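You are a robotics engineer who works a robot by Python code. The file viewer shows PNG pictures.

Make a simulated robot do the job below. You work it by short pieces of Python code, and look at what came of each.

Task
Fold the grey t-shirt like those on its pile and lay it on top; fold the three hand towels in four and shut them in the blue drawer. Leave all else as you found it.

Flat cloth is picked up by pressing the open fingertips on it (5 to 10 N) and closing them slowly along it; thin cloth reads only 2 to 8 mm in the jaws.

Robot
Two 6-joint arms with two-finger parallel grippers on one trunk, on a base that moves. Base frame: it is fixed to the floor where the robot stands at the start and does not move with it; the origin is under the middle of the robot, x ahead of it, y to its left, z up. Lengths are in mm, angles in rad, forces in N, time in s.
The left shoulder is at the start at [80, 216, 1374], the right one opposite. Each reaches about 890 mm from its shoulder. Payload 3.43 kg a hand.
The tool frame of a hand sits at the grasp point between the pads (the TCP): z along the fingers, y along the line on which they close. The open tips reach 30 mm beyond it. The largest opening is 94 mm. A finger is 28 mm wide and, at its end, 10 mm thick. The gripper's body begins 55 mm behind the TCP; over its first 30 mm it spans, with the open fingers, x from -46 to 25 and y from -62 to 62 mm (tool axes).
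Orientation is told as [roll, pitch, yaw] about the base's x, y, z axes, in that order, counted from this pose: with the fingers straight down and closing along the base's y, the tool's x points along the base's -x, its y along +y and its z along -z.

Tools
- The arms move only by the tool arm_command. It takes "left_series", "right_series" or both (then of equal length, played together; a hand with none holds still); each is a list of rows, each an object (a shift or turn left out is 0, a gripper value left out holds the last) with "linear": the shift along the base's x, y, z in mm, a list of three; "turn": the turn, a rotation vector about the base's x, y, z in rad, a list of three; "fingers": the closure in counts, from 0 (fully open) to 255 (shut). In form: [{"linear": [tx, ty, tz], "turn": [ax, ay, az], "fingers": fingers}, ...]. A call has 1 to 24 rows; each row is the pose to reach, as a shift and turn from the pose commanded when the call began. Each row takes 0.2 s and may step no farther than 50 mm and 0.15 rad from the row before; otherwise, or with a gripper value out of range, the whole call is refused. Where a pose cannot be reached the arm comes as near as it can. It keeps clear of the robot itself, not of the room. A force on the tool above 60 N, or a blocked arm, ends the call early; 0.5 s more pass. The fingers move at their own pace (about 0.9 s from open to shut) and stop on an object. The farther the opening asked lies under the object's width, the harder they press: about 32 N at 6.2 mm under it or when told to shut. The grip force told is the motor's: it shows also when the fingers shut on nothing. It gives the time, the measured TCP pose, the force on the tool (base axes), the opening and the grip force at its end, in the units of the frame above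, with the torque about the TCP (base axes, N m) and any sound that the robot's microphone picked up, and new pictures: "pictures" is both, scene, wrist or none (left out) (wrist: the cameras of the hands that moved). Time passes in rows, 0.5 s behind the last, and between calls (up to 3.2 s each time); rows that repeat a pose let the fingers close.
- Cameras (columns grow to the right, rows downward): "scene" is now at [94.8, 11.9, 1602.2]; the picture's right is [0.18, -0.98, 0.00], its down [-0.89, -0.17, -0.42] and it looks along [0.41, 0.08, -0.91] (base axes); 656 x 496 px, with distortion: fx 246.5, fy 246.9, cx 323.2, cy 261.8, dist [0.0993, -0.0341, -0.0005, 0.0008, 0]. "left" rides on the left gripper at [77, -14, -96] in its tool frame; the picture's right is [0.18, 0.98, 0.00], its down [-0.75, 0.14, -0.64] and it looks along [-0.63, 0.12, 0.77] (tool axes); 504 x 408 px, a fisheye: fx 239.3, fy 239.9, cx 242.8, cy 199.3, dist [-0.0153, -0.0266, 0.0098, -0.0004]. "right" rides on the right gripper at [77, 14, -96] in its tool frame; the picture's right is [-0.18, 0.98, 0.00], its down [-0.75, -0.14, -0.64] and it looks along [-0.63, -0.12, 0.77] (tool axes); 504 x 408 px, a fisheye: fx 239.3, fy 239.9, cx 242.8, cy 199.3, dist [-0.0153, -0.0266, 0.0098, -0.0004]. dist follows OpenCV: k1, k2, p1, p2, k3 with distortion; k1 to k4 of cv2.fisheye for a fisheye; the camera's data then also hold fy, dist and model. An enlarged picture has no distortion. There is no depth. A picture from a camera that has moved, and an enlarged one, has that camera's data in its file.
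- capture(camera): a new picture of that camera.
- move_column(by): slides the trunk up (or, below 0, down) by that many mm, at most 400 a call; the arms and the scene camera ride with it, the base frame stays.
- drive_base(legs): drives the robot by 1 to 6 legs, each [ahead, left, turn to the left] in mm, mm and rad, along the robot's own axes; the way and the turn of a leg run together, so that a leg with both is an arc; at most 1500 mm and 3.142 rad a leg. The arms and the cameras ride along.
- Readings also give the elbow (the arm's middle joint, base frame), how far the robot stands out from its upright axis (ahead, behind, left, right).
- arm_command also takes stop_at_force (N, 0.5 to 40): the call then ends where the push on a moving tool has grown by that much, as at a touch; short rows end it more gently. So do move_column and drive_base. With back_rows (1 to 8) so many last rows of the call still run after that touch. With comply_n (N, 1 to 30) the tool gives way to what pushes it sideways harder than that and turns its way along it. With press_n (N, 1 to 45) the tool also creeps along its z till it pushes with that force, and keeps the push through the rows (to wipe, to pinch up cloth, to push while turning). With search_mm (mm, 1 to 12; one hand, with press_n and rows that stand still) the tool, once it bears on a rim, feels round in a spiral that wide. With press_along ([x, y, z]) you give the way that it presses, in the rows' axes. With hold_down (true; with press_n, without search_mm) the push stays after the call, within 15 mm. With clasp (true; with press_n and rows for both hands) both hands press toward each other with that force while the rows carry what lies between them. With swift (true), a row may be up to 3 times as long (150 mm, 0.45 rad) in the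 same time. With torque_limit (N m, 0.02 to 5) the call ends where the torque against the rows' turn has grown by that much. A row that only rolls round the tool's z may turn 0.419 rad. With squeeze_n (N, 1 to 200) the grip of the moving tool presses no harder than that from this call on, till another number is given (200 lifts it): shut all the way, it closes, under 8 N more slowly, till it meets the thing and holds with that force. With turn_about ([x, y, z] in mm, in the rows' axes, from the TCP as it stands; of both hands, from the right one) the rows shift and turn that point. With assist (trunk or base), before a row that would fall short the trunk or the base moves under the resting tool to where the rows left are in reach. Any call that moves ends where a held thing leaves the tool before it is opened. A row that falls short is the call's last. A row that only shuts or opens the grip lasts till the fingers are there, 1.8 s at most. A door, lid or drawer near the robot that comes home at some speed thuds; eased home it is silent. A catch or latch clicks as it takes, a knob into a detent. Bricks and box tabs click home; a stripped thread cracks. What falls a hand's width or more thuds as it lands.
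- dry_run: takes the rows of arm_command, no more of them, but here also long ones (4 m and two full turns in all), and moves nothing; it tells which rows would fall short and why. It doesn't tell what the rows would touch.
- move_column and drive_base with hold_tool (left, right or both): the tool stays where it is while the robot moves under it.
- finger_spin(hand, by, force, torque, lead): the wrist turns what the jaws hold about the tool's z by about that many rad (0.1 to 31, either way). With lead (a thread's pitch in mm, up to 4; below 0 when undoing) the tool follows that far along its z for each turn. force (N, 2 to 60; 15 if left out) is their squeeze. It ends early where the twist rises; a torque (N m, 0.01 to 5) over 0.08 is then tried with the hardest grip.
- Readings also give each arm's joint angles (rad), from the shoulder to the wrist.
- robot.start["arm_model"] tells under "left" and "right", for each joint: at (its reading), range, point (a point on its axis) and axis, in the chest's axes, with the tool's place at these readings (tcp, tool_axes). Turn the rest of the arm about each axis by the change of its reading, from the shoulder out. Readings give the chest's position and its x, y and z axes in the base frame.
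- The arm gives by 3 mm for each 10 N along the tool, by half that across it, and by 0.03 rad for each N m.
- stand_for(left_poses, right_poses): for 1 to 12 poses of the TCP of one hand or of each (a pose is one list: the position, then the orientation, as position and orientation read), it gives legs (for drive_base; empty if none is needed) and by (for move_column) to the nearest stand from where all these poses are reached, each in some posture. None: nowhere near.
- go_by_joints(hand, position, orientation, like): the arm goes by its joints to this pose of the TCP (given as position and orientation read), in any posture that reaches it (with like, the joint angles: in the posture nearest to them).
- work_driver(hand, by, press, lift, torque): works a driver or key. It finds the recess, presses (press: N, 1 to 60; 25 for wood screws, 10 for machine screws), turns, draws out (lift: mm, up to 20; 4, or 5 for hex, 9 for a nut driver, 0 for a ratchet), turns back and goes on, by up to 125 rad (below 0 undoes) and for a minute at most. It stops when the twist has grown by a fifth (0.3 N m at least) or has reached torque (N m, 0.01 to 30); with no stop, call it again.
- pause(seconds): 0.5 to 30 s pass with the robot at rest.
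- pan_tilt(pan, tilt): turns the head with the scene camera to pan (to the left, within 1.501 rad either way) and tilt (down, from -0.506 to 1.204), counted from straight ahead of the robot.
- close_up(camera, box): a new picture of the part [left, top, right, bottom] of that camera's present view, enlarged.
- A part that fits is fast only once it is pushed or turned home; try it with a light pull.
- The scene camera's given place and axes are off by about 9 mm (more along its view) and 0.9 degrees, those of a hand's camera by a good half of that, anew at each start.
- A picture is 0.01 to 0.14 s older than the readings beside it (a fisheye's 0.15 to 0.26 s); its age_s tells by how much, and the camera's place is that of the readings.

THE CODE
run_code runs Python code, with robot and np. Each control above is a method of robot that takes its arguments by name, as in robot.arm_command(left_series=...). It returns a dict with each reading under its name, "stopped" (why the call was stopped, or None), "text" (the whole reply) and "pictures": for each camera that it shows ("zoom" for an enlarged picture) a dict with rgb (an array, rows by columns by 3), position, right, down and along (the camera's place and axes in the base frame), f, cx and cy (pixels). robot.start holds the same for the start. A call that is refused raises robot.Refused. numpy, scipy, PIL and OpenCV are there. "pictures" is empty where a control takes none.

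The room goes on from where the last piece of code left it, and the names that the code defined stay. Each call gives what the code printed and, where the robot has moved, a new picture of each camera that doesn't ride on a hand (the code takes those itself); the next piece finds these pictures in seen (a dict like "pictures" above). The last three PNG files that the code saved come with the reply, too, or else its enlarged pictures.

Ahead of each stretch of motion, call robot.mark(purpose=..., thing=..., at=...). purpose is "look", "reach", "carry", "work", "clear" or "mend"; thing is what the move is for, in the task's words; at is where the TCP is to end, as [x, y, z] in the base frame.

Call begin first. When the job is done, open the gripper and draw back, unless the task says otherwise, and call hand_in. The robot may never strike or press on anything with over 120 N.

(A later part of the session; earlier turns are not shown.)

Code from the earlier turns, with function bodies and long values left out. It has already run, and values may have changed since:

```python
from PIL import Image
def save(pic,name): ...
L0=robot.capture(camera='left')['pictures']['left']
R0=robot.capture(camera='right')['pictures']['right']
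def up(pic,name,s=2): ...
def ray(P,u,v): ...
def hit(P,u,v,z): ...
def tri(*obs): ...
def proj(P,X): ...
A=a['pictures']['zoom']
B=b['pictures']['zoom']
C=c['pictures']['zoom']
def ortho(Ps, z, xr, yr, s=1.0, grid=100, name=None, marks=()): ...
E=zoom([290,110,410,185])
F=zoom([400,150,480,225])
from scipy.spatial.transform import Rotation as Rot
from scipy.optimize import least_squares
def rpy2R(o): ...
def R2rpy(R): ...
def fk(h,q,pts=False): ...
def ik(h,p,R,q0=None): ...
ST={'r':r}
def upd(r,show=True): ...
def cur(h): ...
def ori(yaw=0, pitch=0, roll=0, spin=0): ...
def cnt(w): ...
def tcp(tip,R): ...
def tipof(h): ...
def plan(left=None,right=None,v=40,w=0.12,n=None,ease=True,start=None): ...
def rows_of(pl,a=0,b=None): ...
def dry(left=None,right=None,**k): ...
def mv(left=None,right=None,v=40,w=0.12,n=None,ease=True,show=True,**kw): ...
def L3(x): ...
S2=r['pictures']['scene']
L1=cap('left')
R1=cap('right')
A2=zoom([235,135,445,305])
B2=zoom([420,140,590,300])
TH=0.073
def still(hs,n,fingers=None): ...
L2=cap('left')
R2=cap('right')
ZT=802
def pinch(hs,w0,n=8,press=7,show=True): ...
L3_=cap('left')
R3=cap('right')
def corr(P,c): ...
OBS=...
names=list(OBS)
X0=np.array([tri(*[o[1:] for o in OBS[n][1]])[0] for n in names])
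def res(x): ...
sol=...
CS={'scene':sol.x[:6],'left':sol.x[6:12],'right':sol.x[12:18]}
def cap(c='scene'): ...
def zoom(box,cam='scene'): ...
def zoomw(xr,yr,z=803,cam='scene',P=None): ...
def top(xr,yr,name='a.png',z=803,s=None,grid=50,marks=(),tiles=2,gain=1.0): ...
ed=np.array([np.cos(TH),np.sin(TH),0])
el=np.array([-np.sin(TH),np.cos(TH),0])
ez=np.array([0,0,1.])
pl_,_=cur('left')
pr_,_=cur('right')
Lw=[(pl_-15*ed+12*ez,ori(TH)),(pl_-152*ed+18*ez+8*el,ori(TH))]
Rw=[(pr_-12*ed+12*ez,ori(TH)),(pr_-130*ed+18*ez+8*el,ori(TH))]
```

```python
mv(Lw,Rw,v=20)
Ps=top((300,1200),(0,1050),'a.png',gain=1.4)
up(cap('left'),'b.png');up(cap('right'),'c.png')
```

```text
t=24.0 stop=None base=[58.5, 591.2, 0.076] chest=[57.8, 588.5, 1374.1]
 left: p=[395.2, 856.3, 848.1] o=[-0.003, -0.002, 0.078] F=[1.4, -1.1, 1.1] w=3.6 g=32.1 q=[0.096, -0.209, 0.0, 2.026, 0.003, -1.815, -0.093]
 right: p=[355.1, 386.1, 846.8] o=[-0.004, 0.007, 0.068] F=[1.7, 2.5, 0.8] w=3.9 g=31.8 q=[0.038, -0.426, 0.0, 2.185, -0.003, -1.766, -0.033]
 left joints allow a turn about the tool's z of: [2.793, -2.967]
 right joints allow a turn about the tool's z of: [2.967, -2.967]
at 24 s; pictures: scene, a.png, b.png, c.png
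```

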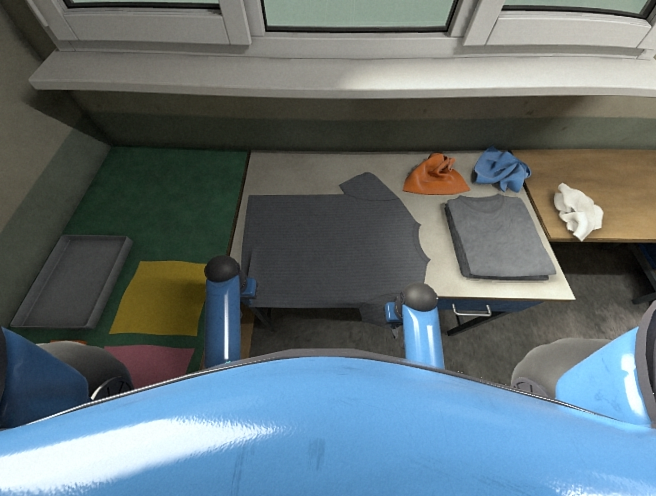

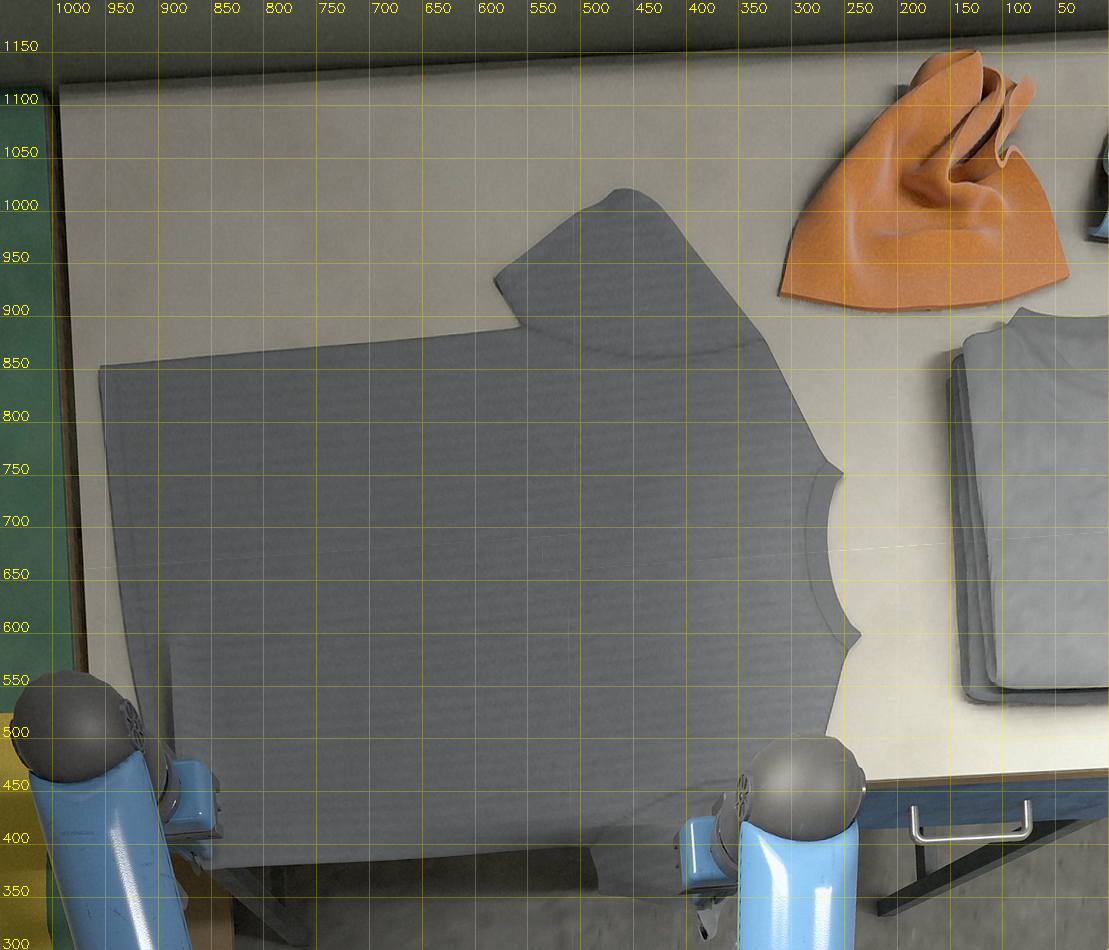

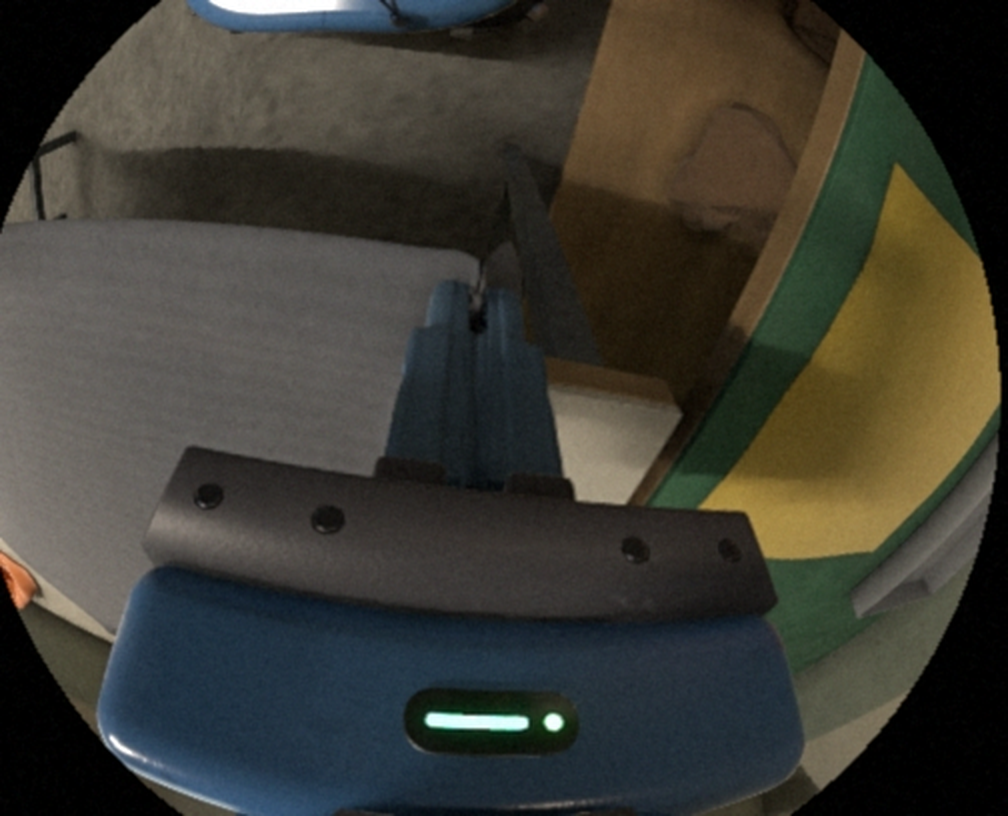

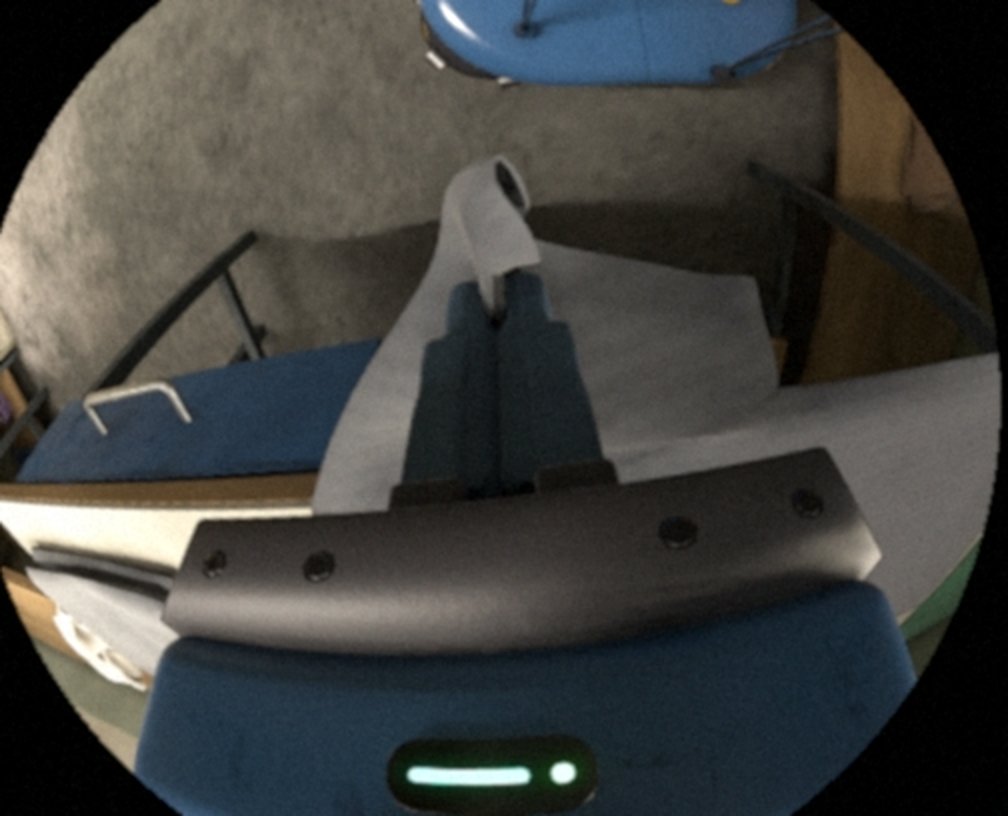

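```python
TH=0.098
ed=np.array([np.cos(TH),np.sin(TH),0]);el=np.array([-np.sin(TH),np.cos(TH),0])
N0=np.array([674.5,243.5,ZT])
def sh(w,u,h): return N0+w*ed+u*el+h*ez   # w>0: far side
def arcpair(fl,rl,ul,rr,ur,D,sgn,steps):
    # steps: (frac_x, frac_h, add_h, pitch)
    Lw=[];Rw=[]
    for fx,fh,ah,pt in steps:
        a_=sh(fl+sgn*fx*rl,ul,fh*rl+ah);b_=sh(fl+sgn*fx*rr,ur,fh*rr+ah)
        d=a_-b_;du=d@el;rest=d@d-du**2;k=(np.sqrt(D**2-rest)-du)/2
        a_=a_+k*el;b_=b_-k*el;R=ori(TH,pt)
        Lw.append((tcp(a_,R),R));Rw.append((tcp(b_,R),R))
    return Lw,Rw
print((tipof('left')-N0)@np.array([ed,el,ez]).T,(tipof('right')-N0)@np.array([ed,el,ez]).T)
Lw,Rw=arcpair(-136,88,652,184,186,471,1,[(-0.65,0.5,5,-8),(0.0,0.86,3,-17),(0.3,0.82,3,-20)])
dry(Lw,Rw,v=28)
print([L3(x[0]) for x in Lw],[L3(x[0]) for x in Rw])
```

```text
[-217.943  637.096   16.1  ] [-304.129  173.053   14.801]
13 rows: left hand would fall short: row 4, 5, 6, 7, 8, 9, 10, 11, 12, 13 (row 4: joint 5 at its end (1 is at the shoulder); short by 4.0 mm and 0.017 rad; the last pose is in reach with the trunk moved by 100.0 mm; with assist the robot looks for a place from which the rows are in reach)
right hand would fall short: row 3, 4, 5, 6, 7, 8, 9, 10, 11, 12, 13 (row 3: joint 5 at its end (1 is at the shoulder); short by 11.0 mm and 0.017 rad; no clear posture reaches the last pose from here; with assist the robot looks for a place from which the rows are in reach)
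[[422.7, 873.1, 880.7], [484.2, 878.8, 909.4], [512.0, 881.4, 905.4]] [[406.0, 404.8, 928.7], [529.6, 417.3, 991.9], [586.0, 423.0, 984.1]]
at 24 s; pictures: scene
```

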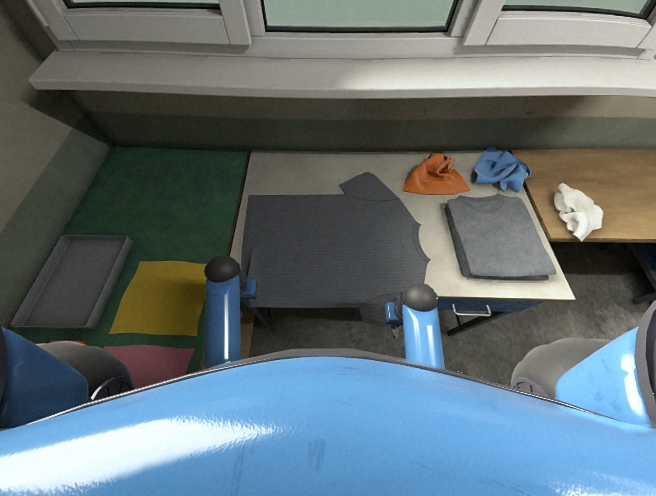

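```python
def chest_of(base=None,H=None):
    r=ST['r'];c=np.array(r['chest position'],float);hd=r['robot x, y, heading'][2]
    if base is not None: c[:2]=base[:2];hd=base[2]
    if H is not None: c[2]=H
    return c,Rot.from_rotvec([0,0,hd]).as_matrix()
def check(h,W,base=None,H=None,q=None,quiet=False):
    c,Rc=chest_of(base,H);q=np.array(ST['r'][h+'_joint angles']) if q is None else q;out=[]
    for e in W:
        q,err=ik(h,Rc.T@(np.array(e[0])-c),Rc.T@e[1],q);P=fk(h,q,True)[2]
        out.append((q,err))
        if not quiet: print(h,L3(e[0]),'err',round(err,1),q.round(2),'elbow',(Rc@P[3]+c).round(),'wrist',(Rc@P[5]+c).round())
    return out
def pair(a_,b_,D,Ra,Rb,axis):
    d=a_-b_;du=d@axis;rest=d@d-du**2;k=(np.sqrt(D**2-rest)-du)/2
    return (tcp(a_+k*axis,Ra),Ra),(tcp(b_-k*axis,Rb),Rb)
def mk(steps,ul,ur,D):
    Lw=[];Rw=[]
    for wl,hl,pl,wr,hr,pr in steps:
        l_,r_=pair(sh(wl,ul,hl),sh(wr,ur,hr),D,ori(TH,pl),ori(TH,pr),el);Lw.append(l_);Rw.append(r_)
    return Lw,Rw
Lw,Rw=mk([(-190,48,0,-245,75,5),(-136,68,-2,-136,115,6),(-100,62,-6,-60,108,0),(-75,42,-14,0,70,-10)],646,181,471)
check('left',Lw);check('right',Rw)
dry(Lw,Rw,v=28)
```

```text
left [422.1, 868.8, 880.0] err 0.0 [ 0.12 -0.11  0.    2.04 -0.   -1.92 -0.1 ] elbow [ 117.  809. 1010.] wrist [ 422.  869. 1085.]
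left [476.8, 875.0, 900.0] err 0.0 [ 0.1   0.07  0.    1.9  -0.   -2.01 -0.08] elbow [ 182.  821. 1015.] wrist [ 484.  876. 1105.]
left [514.8, 877.9, 893.8] err 1.6 [ 0.09  0.2   0.    1.71 -0.01 -2.01 -0.07] elbow [ 228.  828. 1027.] wrist [ 535.  880. 1097.]
left [543.9, 879.3, 873.1] err 0.5 [ 0.08  0.35  0.    1.41 -0.02 -2.01 -0.06] elbow [ 278.  834. 1047.] wrist [ 593.  884. 1072.]
right [410.5, 398.4, 906.9] err 0.0 [ 0.   -0.28  0.    2.27  0.   -1.9  -0.03] elbow [  88.  375. 1016.] wrist [ 393.  397. 1111.]
right [518.5, 408.2, 946.8] err 2.7 [-0.    0.04  0.    2.08  0.   -2.01 -0.02] elbow [ 206.  384. 1014.] wrist [ 495.  406. 1149.]
right [597.2, 416.7, 940.0] err 3.4 [-0.01  0.3   0.    1.72 -0.   -2.01 -0.01] elbow [ 294.  391. 1038.] wrist [ 595.  417. 1143.]
right [661.9, 424.6, 901.5] err 0.0 [-0.01  0.57  0.    1.16 -0.   -1.91 -0.01] elbow [ 379.  400. 1089.] wrist [ 697.  428. 1103.]
15 rows: left hand would fall short: row 12, 13 (row 12: joint 5 at its end (1 is at the shoulder); short by 9.0 mm and 0.035 rad; another posture of the arm reaches the last pose; with assist the robot looks for a place from which the rows are in reach)
right hand would fall short: row 8, 9, 10, 11 (row 8: joint 5 at its end (1 is at the shoulder); short by 18.0 mm and 0.0 rad; another posture of the arm reaches the last pose; with assist the robot looks for a place from which the rows are in reach)
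at 24 s; pictures: scene
```

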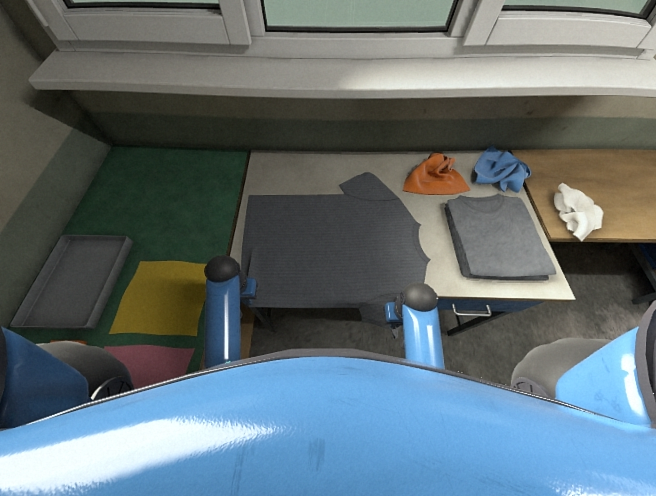

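```python
Lw,Rw=mk([(-190,48,2,-245,75,6),(-136,68,2,-136,115,12),(-100,62,-1,-60,106,6),(-75,42,-10,0,68,-9)],646,181,471)
t=dry(Lw,Rw,v=28)
if 'every row' in t:
    robot.mark(purpose='work',thing='grey t-shirt, fold the near side in',at=L3(Lw[-1][0]))
    mv(Lw,Rw,v=28)
    Ps=top((350,1100),(150,1050),'a.png',gain=1.4)
    up(cap('left'),'b.png');up(cap('right'),'c.png')
```

```text
15 rows: every row is in reach
t=27.7 stop=None base=[58.5, 591.2, 0.076] chest=[57.8, 588.5, 1374.1]
 left: p=[541.8, 878.7, 873.4] o=[-0.003, 0.176, 0.096] F=[1.0, -0.5, 1.5] w=3.6 g=32.2 q=[0.084, 0.305, 0.0, 1.492, -0.009, -1.974, -0.066]
 right: p=[661.6, 424.8, 899.6] o=[0.002, 0.155, 0.101] F=[-0.3, 1.6, 0.2] w=3.9 g=32.1 q=[-0.012, 0.555, 0.0, 1.185, 0.0, -1.894, -0.012]
 left joints allow a turn about the tool's z of: [2.793, -2.967]
 right joints allow a turn about the tool's z of: [2.967, -2.967]
at 28 s; pictures: scene, a.png, b.png, c.png
```

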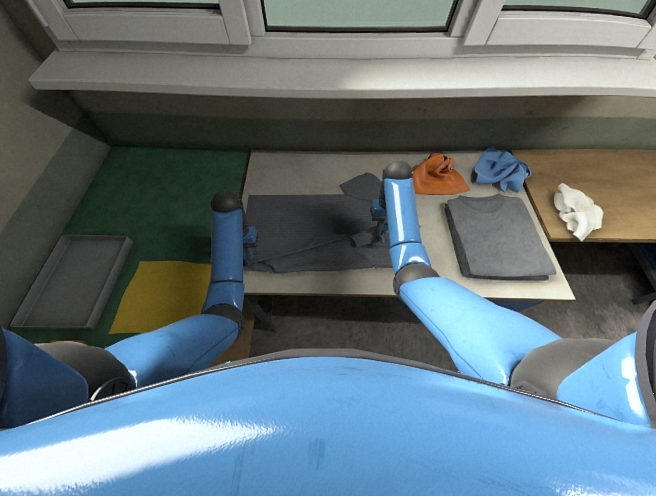

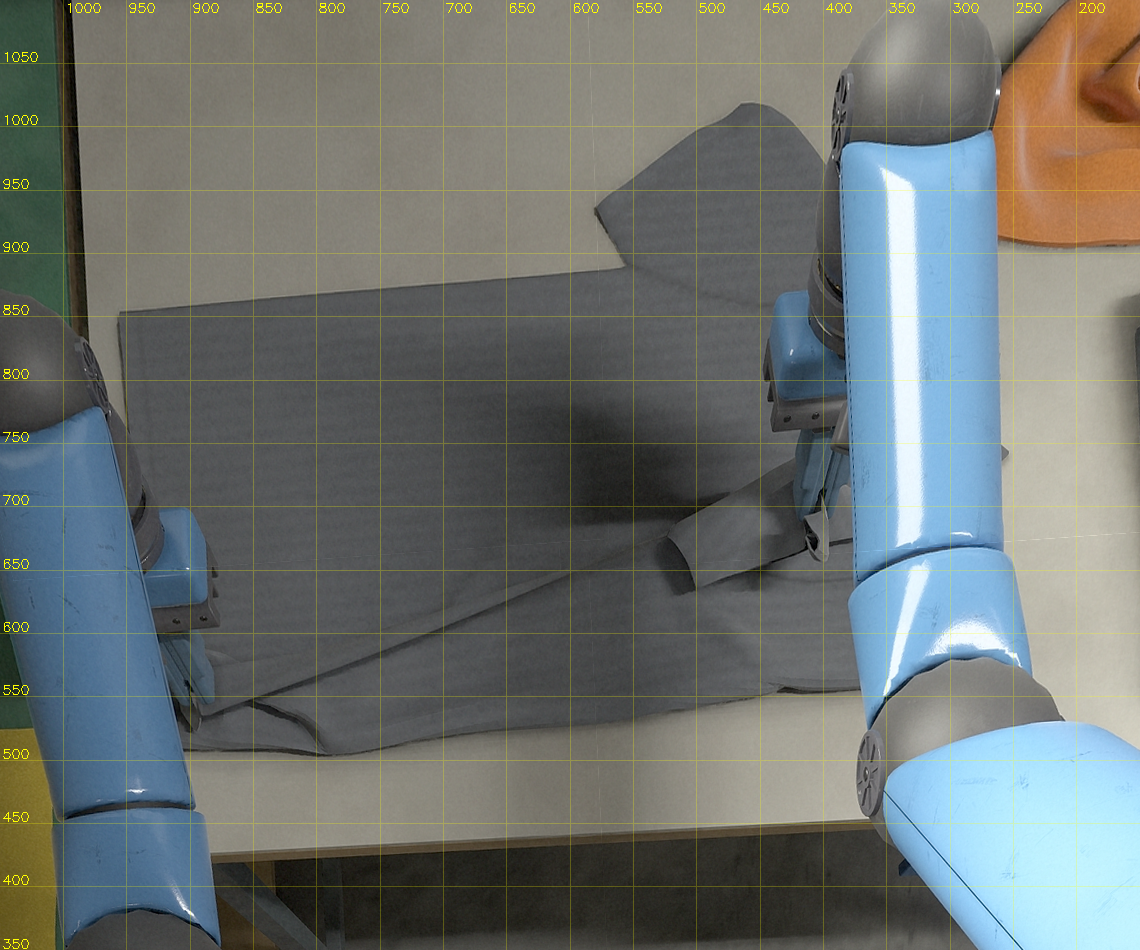

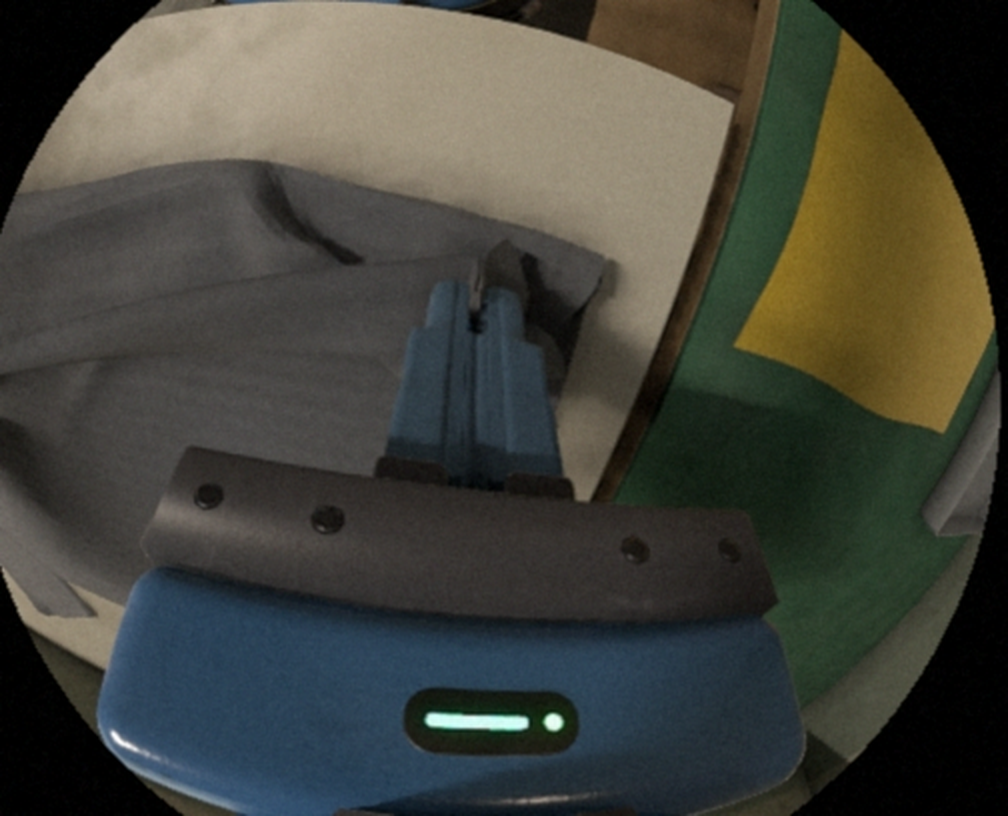

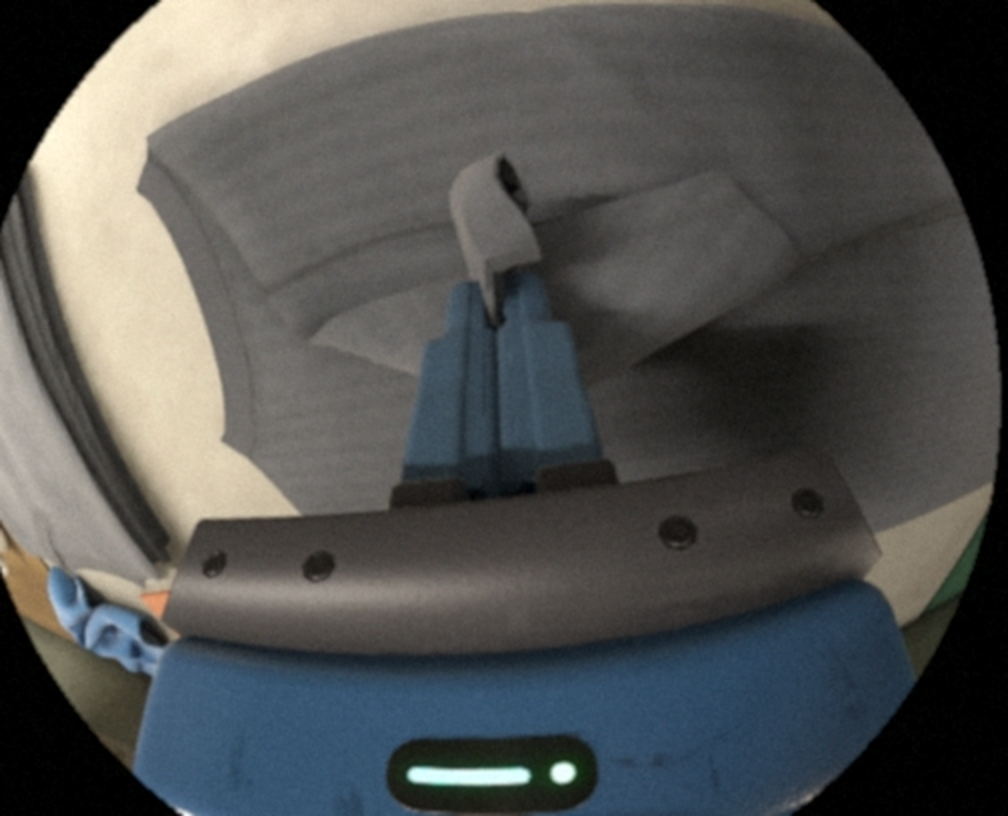

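```python
def gsave(P,name,g=1.5,s=1.5):
    im=(255*(P['rgb']/255.)**(1/g)).astype(np.uint8)
    lo,hi=np.percentile(im,1),np.percentile(im,99.5); im=np.clip((im.astype(float)-lo)/(hi-lo)*255,0,255).astype(np.uint8)
    Image.fromarray(im).resize((int(im.shape[1]*s),int(im.shape[0]*s)),Image.LANCZOS).save(name)
gsave(zoom([235,215,325,285]),'a.png');gsave(zoom([315,210,405,280]),'b.png')
gsave(zoom([130,80,330,240],'left'),'c.png',s=1.8)
```

```text
at 28 s; pictures: a.png, b.png, c.png
```

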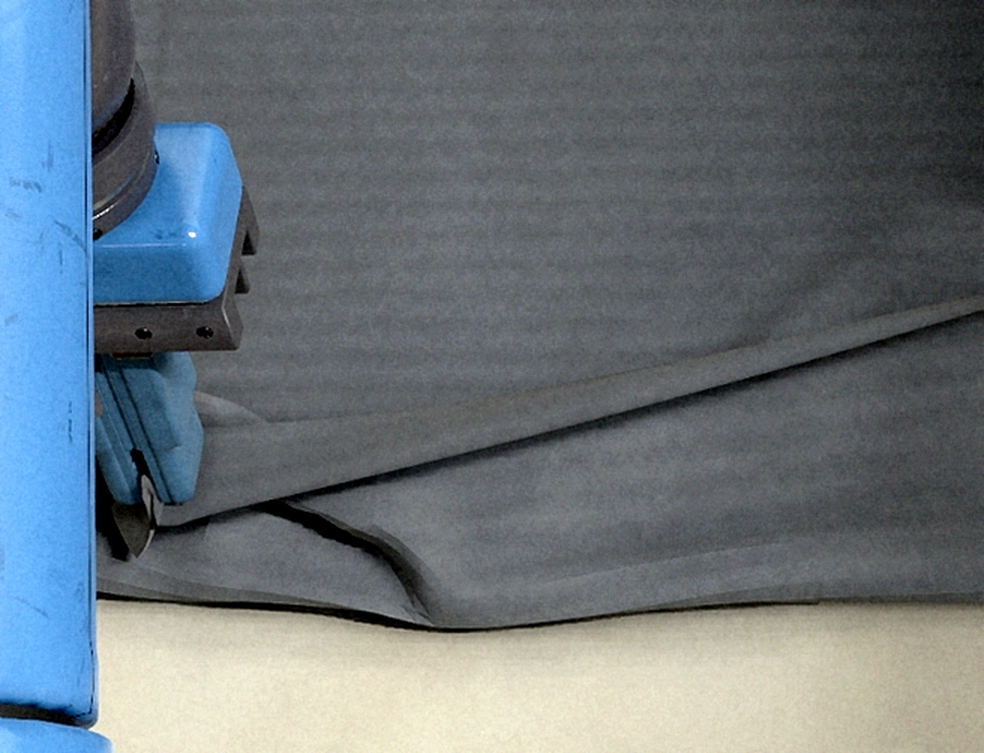

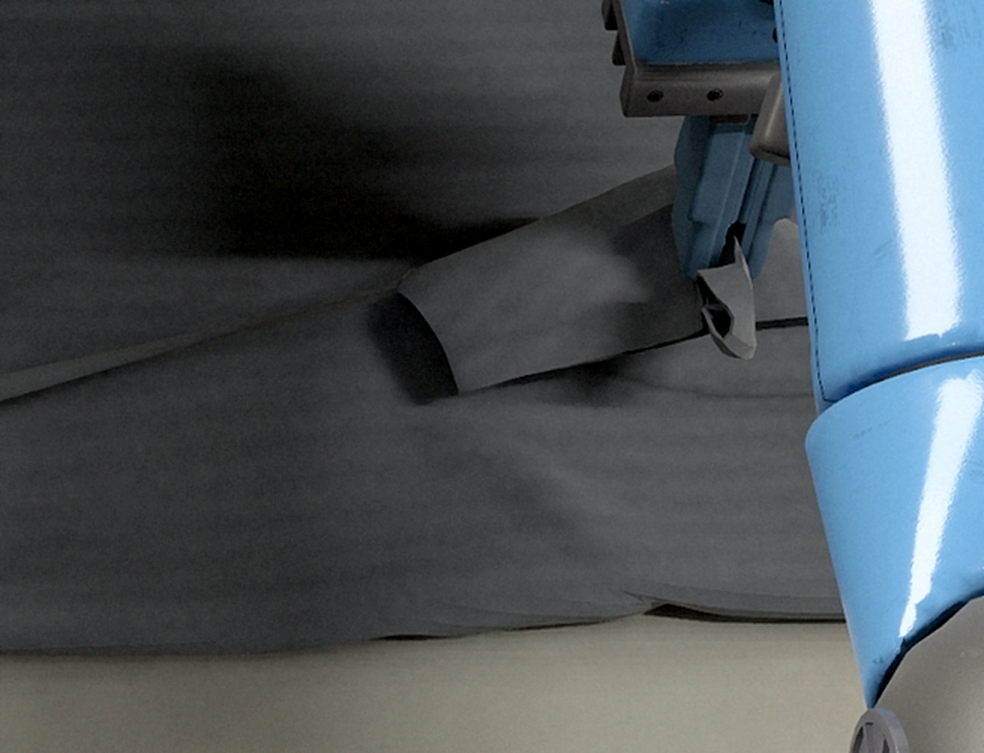

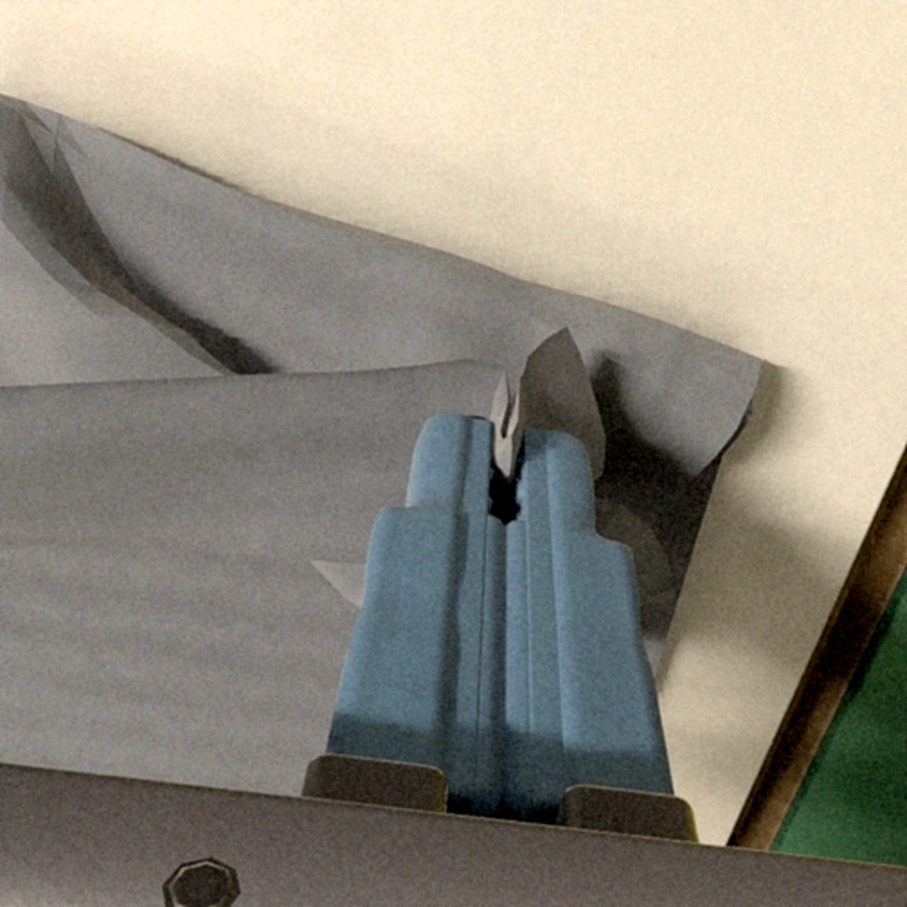

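```python
Lw,Rw=mk([(-115,32,-3,-45,78,0),(-152,7,0,-85,84,7)],646,181,470)
t=dry(Lw,Rw,v=22)
if 'every row' in t:
    robot.mark(purpose='mend',thing='grey t-shirt, lay the hem corner out to grip it anew',at=L3(Lw[-1][0]))
    mv(Lw,Rw,v=22)
    Ps=top((380,800),(300,1000),'a.png',gain=1.4)
    gsave(cap('left'),'b.png',s=2);gsave(cap('right'),'c.png',s=2)
```

```text
6 rows: every row is in reach
t=29.4 stop=None base=[58.5, 591.2, 0.076] chest=[58.0, 588.5, 1374.1]
 left: p=[460.7, 869.1, 839.6] o=[0.002, 0.0, 0.099] F=[1.1, -0.9, 2.2] w=3.6 g=32.1 q=[0.098, -0.028, 0.0, 1.82, -0.002, -1.792, -0.075]
 right: p=[568.7, 417.7, 915.9] o=[0.002, -0.117, 0.094] F=[0.2, 1.8, -0.4] w=3.9 g=32.0 q=[-0.016, 0.143, 0.0, 1.857, 0.002, -1.885, -0.002]
 left joints allow a turn about the tool's z of: [2.793, -2.967]
 right joints allow a turn about the tool's z of: [2.967, -2.967]
at 30 s; pictures: scene, a.png, b.png, c.png
```

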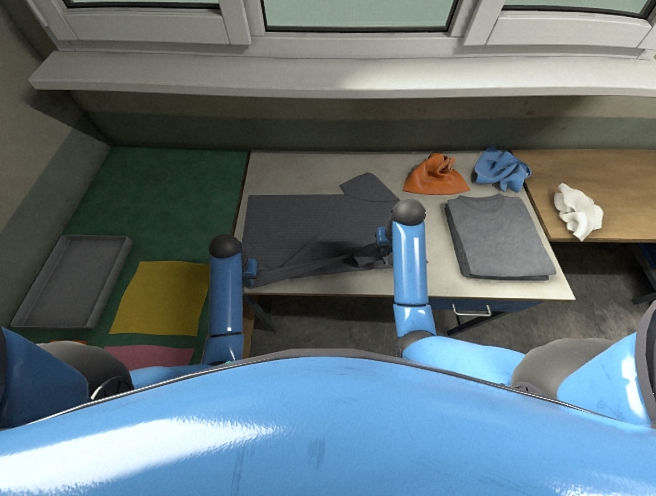

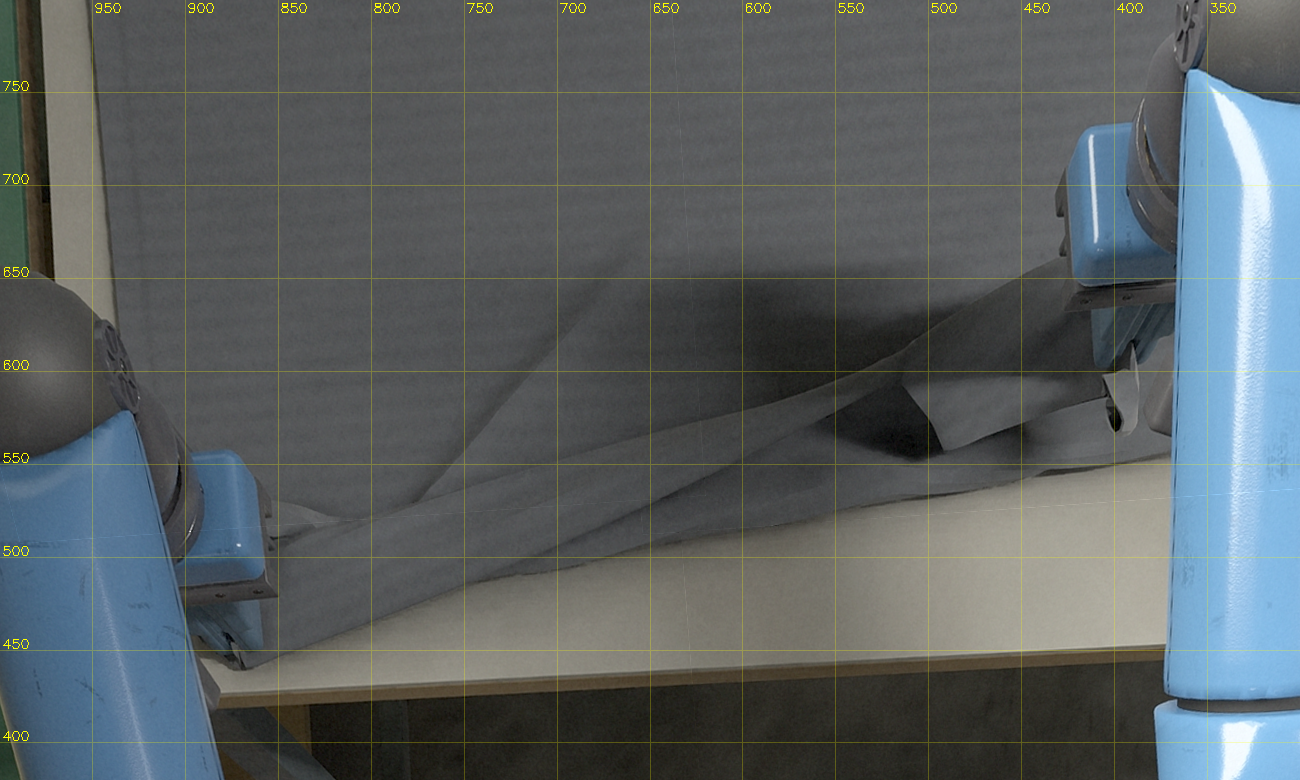

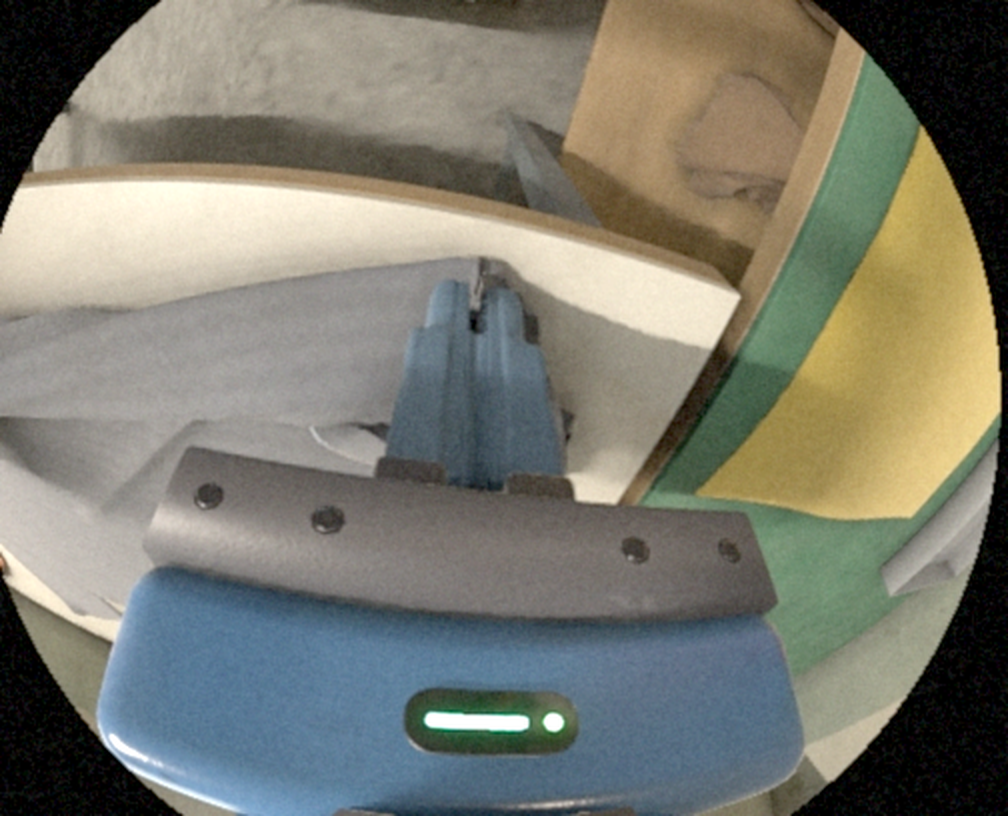

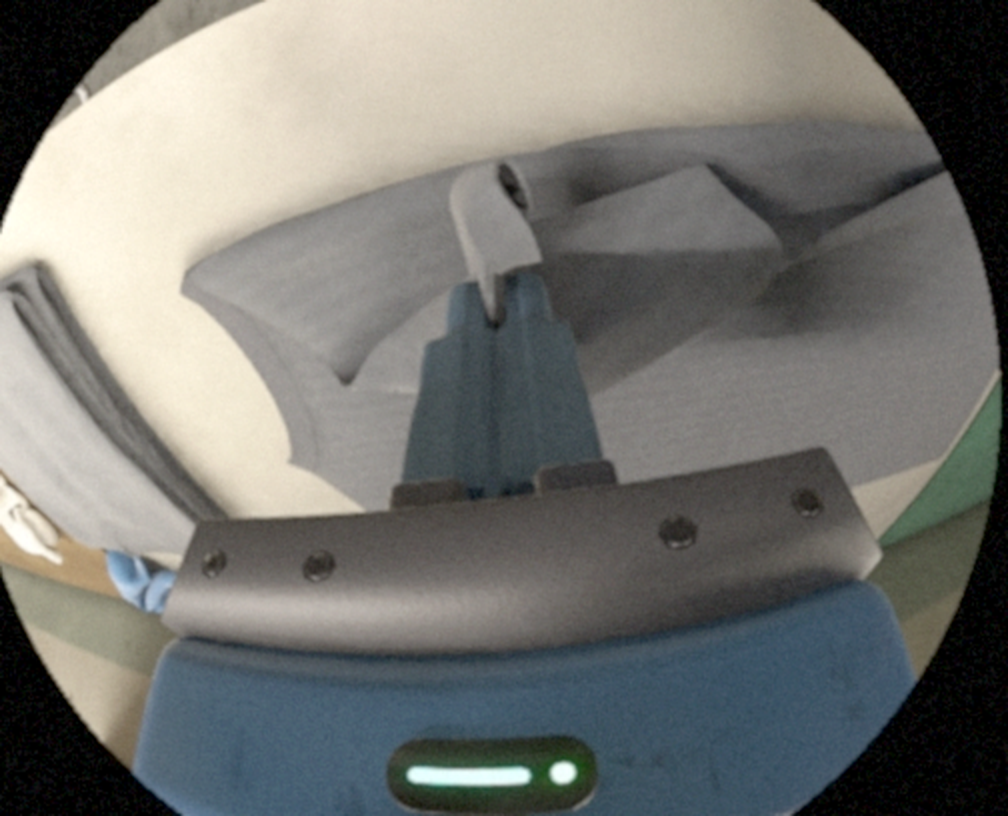

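```python
p,R=cur('left');R=ori(TH)
robot.mark(purpose='mend',thing='grey t-shirt, hem corner: let go and turn the hand',at=[462,872,880])
q=p.copy();q[2]=833.5
mv([(q,R)],n=1,show=False)
upd(robot.arm_command(left_series=[{'linear':[0,0,0],'fingers':cnt(50)}]))
mv([(q+[0,0,28],ori(TH+0.1)),(q+[3,5,48],ori(TH+np.pi/2))],v=25,w=0.14)
Ps=top((380,640),(650,1000),'a.png',gain=1.4)
gsave(cap('left'),'b.png',s=2)
```

```text
t=31.1 stop=None base=[58.5, 591.2, 0.076] chest=[57.9, 588.4, 1374.1]
 left: p=[460.5, 868.5, 833.4] o=[0.0, 0.0, 0.099] F=[-0.1, -1.2, 2.4] w=50.4 g=0.2 q=[0.096, -0.031, 0.0, 1.805, 0.0, -1.773, -0.073]
 right: p=[568.6, 417.6, 915.8] o=[0.0, -0.117, 0.092] F=[0.1, 0.6, 0.3] w=3.9 g=31.8 q=[-0.016, 0.143, 0.0, 1.857, 0.0, -1.883, 0.0]
 left_mean force: [0.45, -1.17, 3.7]
 right_mean force: [-0.07, 1.18, 0.19]
 left joints allow a turn about the tool's z of: [2.793, -2.967]
t=34.6 stop=None base=[58.5, 591.2, 0.076] chest=[58.1, 588.6, 1374.1]
 left: p=[464.5, 875.0, 881.1] o=[0.004, -0.002, 1.669] F=[1.8, 0.2, 1.7] w=50.4 g=0.0 q=[0.112, 0.005, 0.0, 1.916, -0.002, -1.925, 1.48]
 right: p=[568.7, 417.8, 915.7] o=[0.0, -0.117, 0.092] F=[0.1, 0.5, 0.3] w=3.9 g=32.1 q=[-0.016, 0.143, 0.0, 1.857, 0.0, -1.883, 0.0]
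 left joints allow a turn about the tool's z of: [4.363, -1.396]
at 35 s; pictures: scene, a.png, b.png
```

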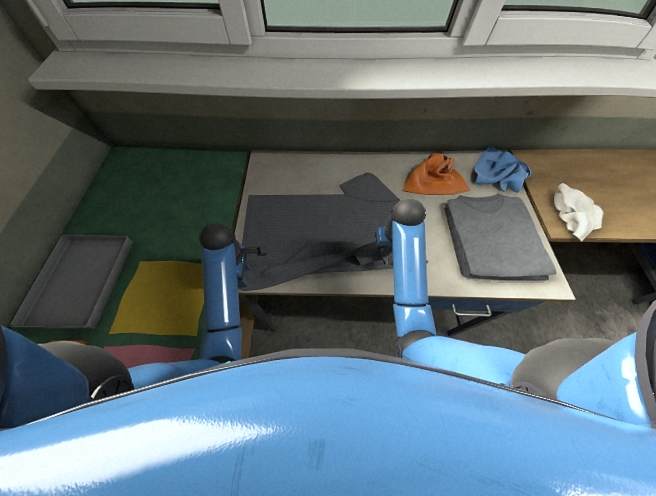

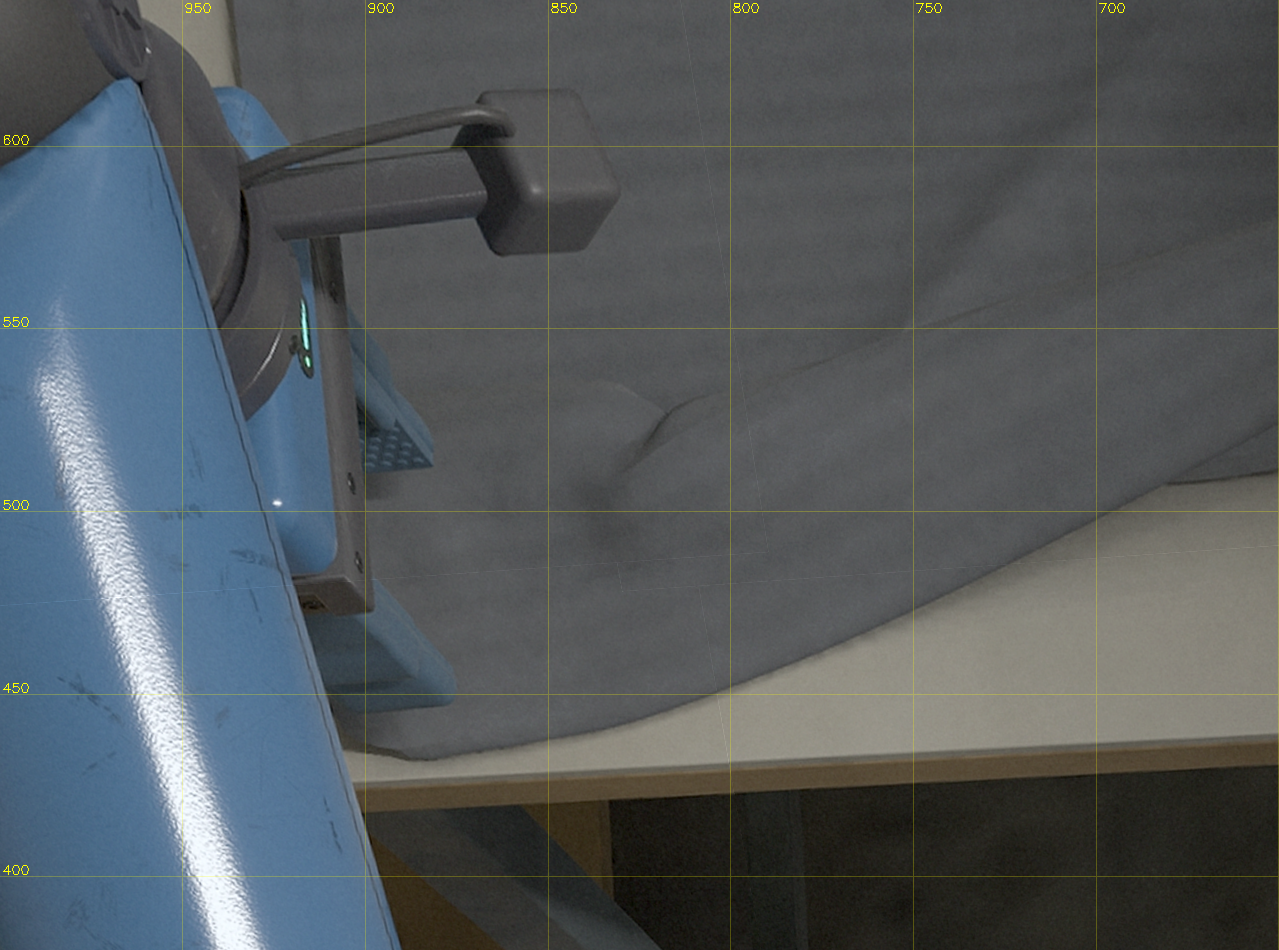

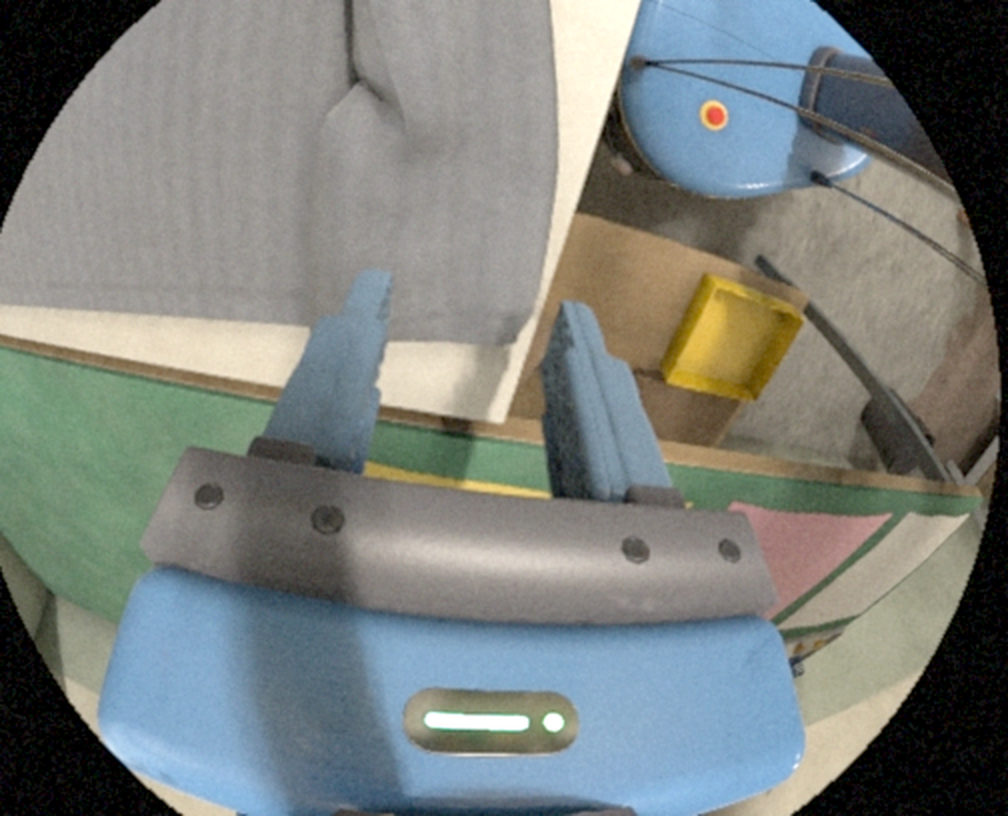

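```python
P=zoom([100,20,320,220],'left');gsave(P,'b.png',s=1.8,g=1)
_=ortho([cap('left'),P],804,(400,600),(760,980),4,grid=20,name='a.png')
gsave(zoom([330,220,504,380],'left'),'c.png',g=1)
```

```text
at 35 s; pictures: b.png, a.png, c.png
```

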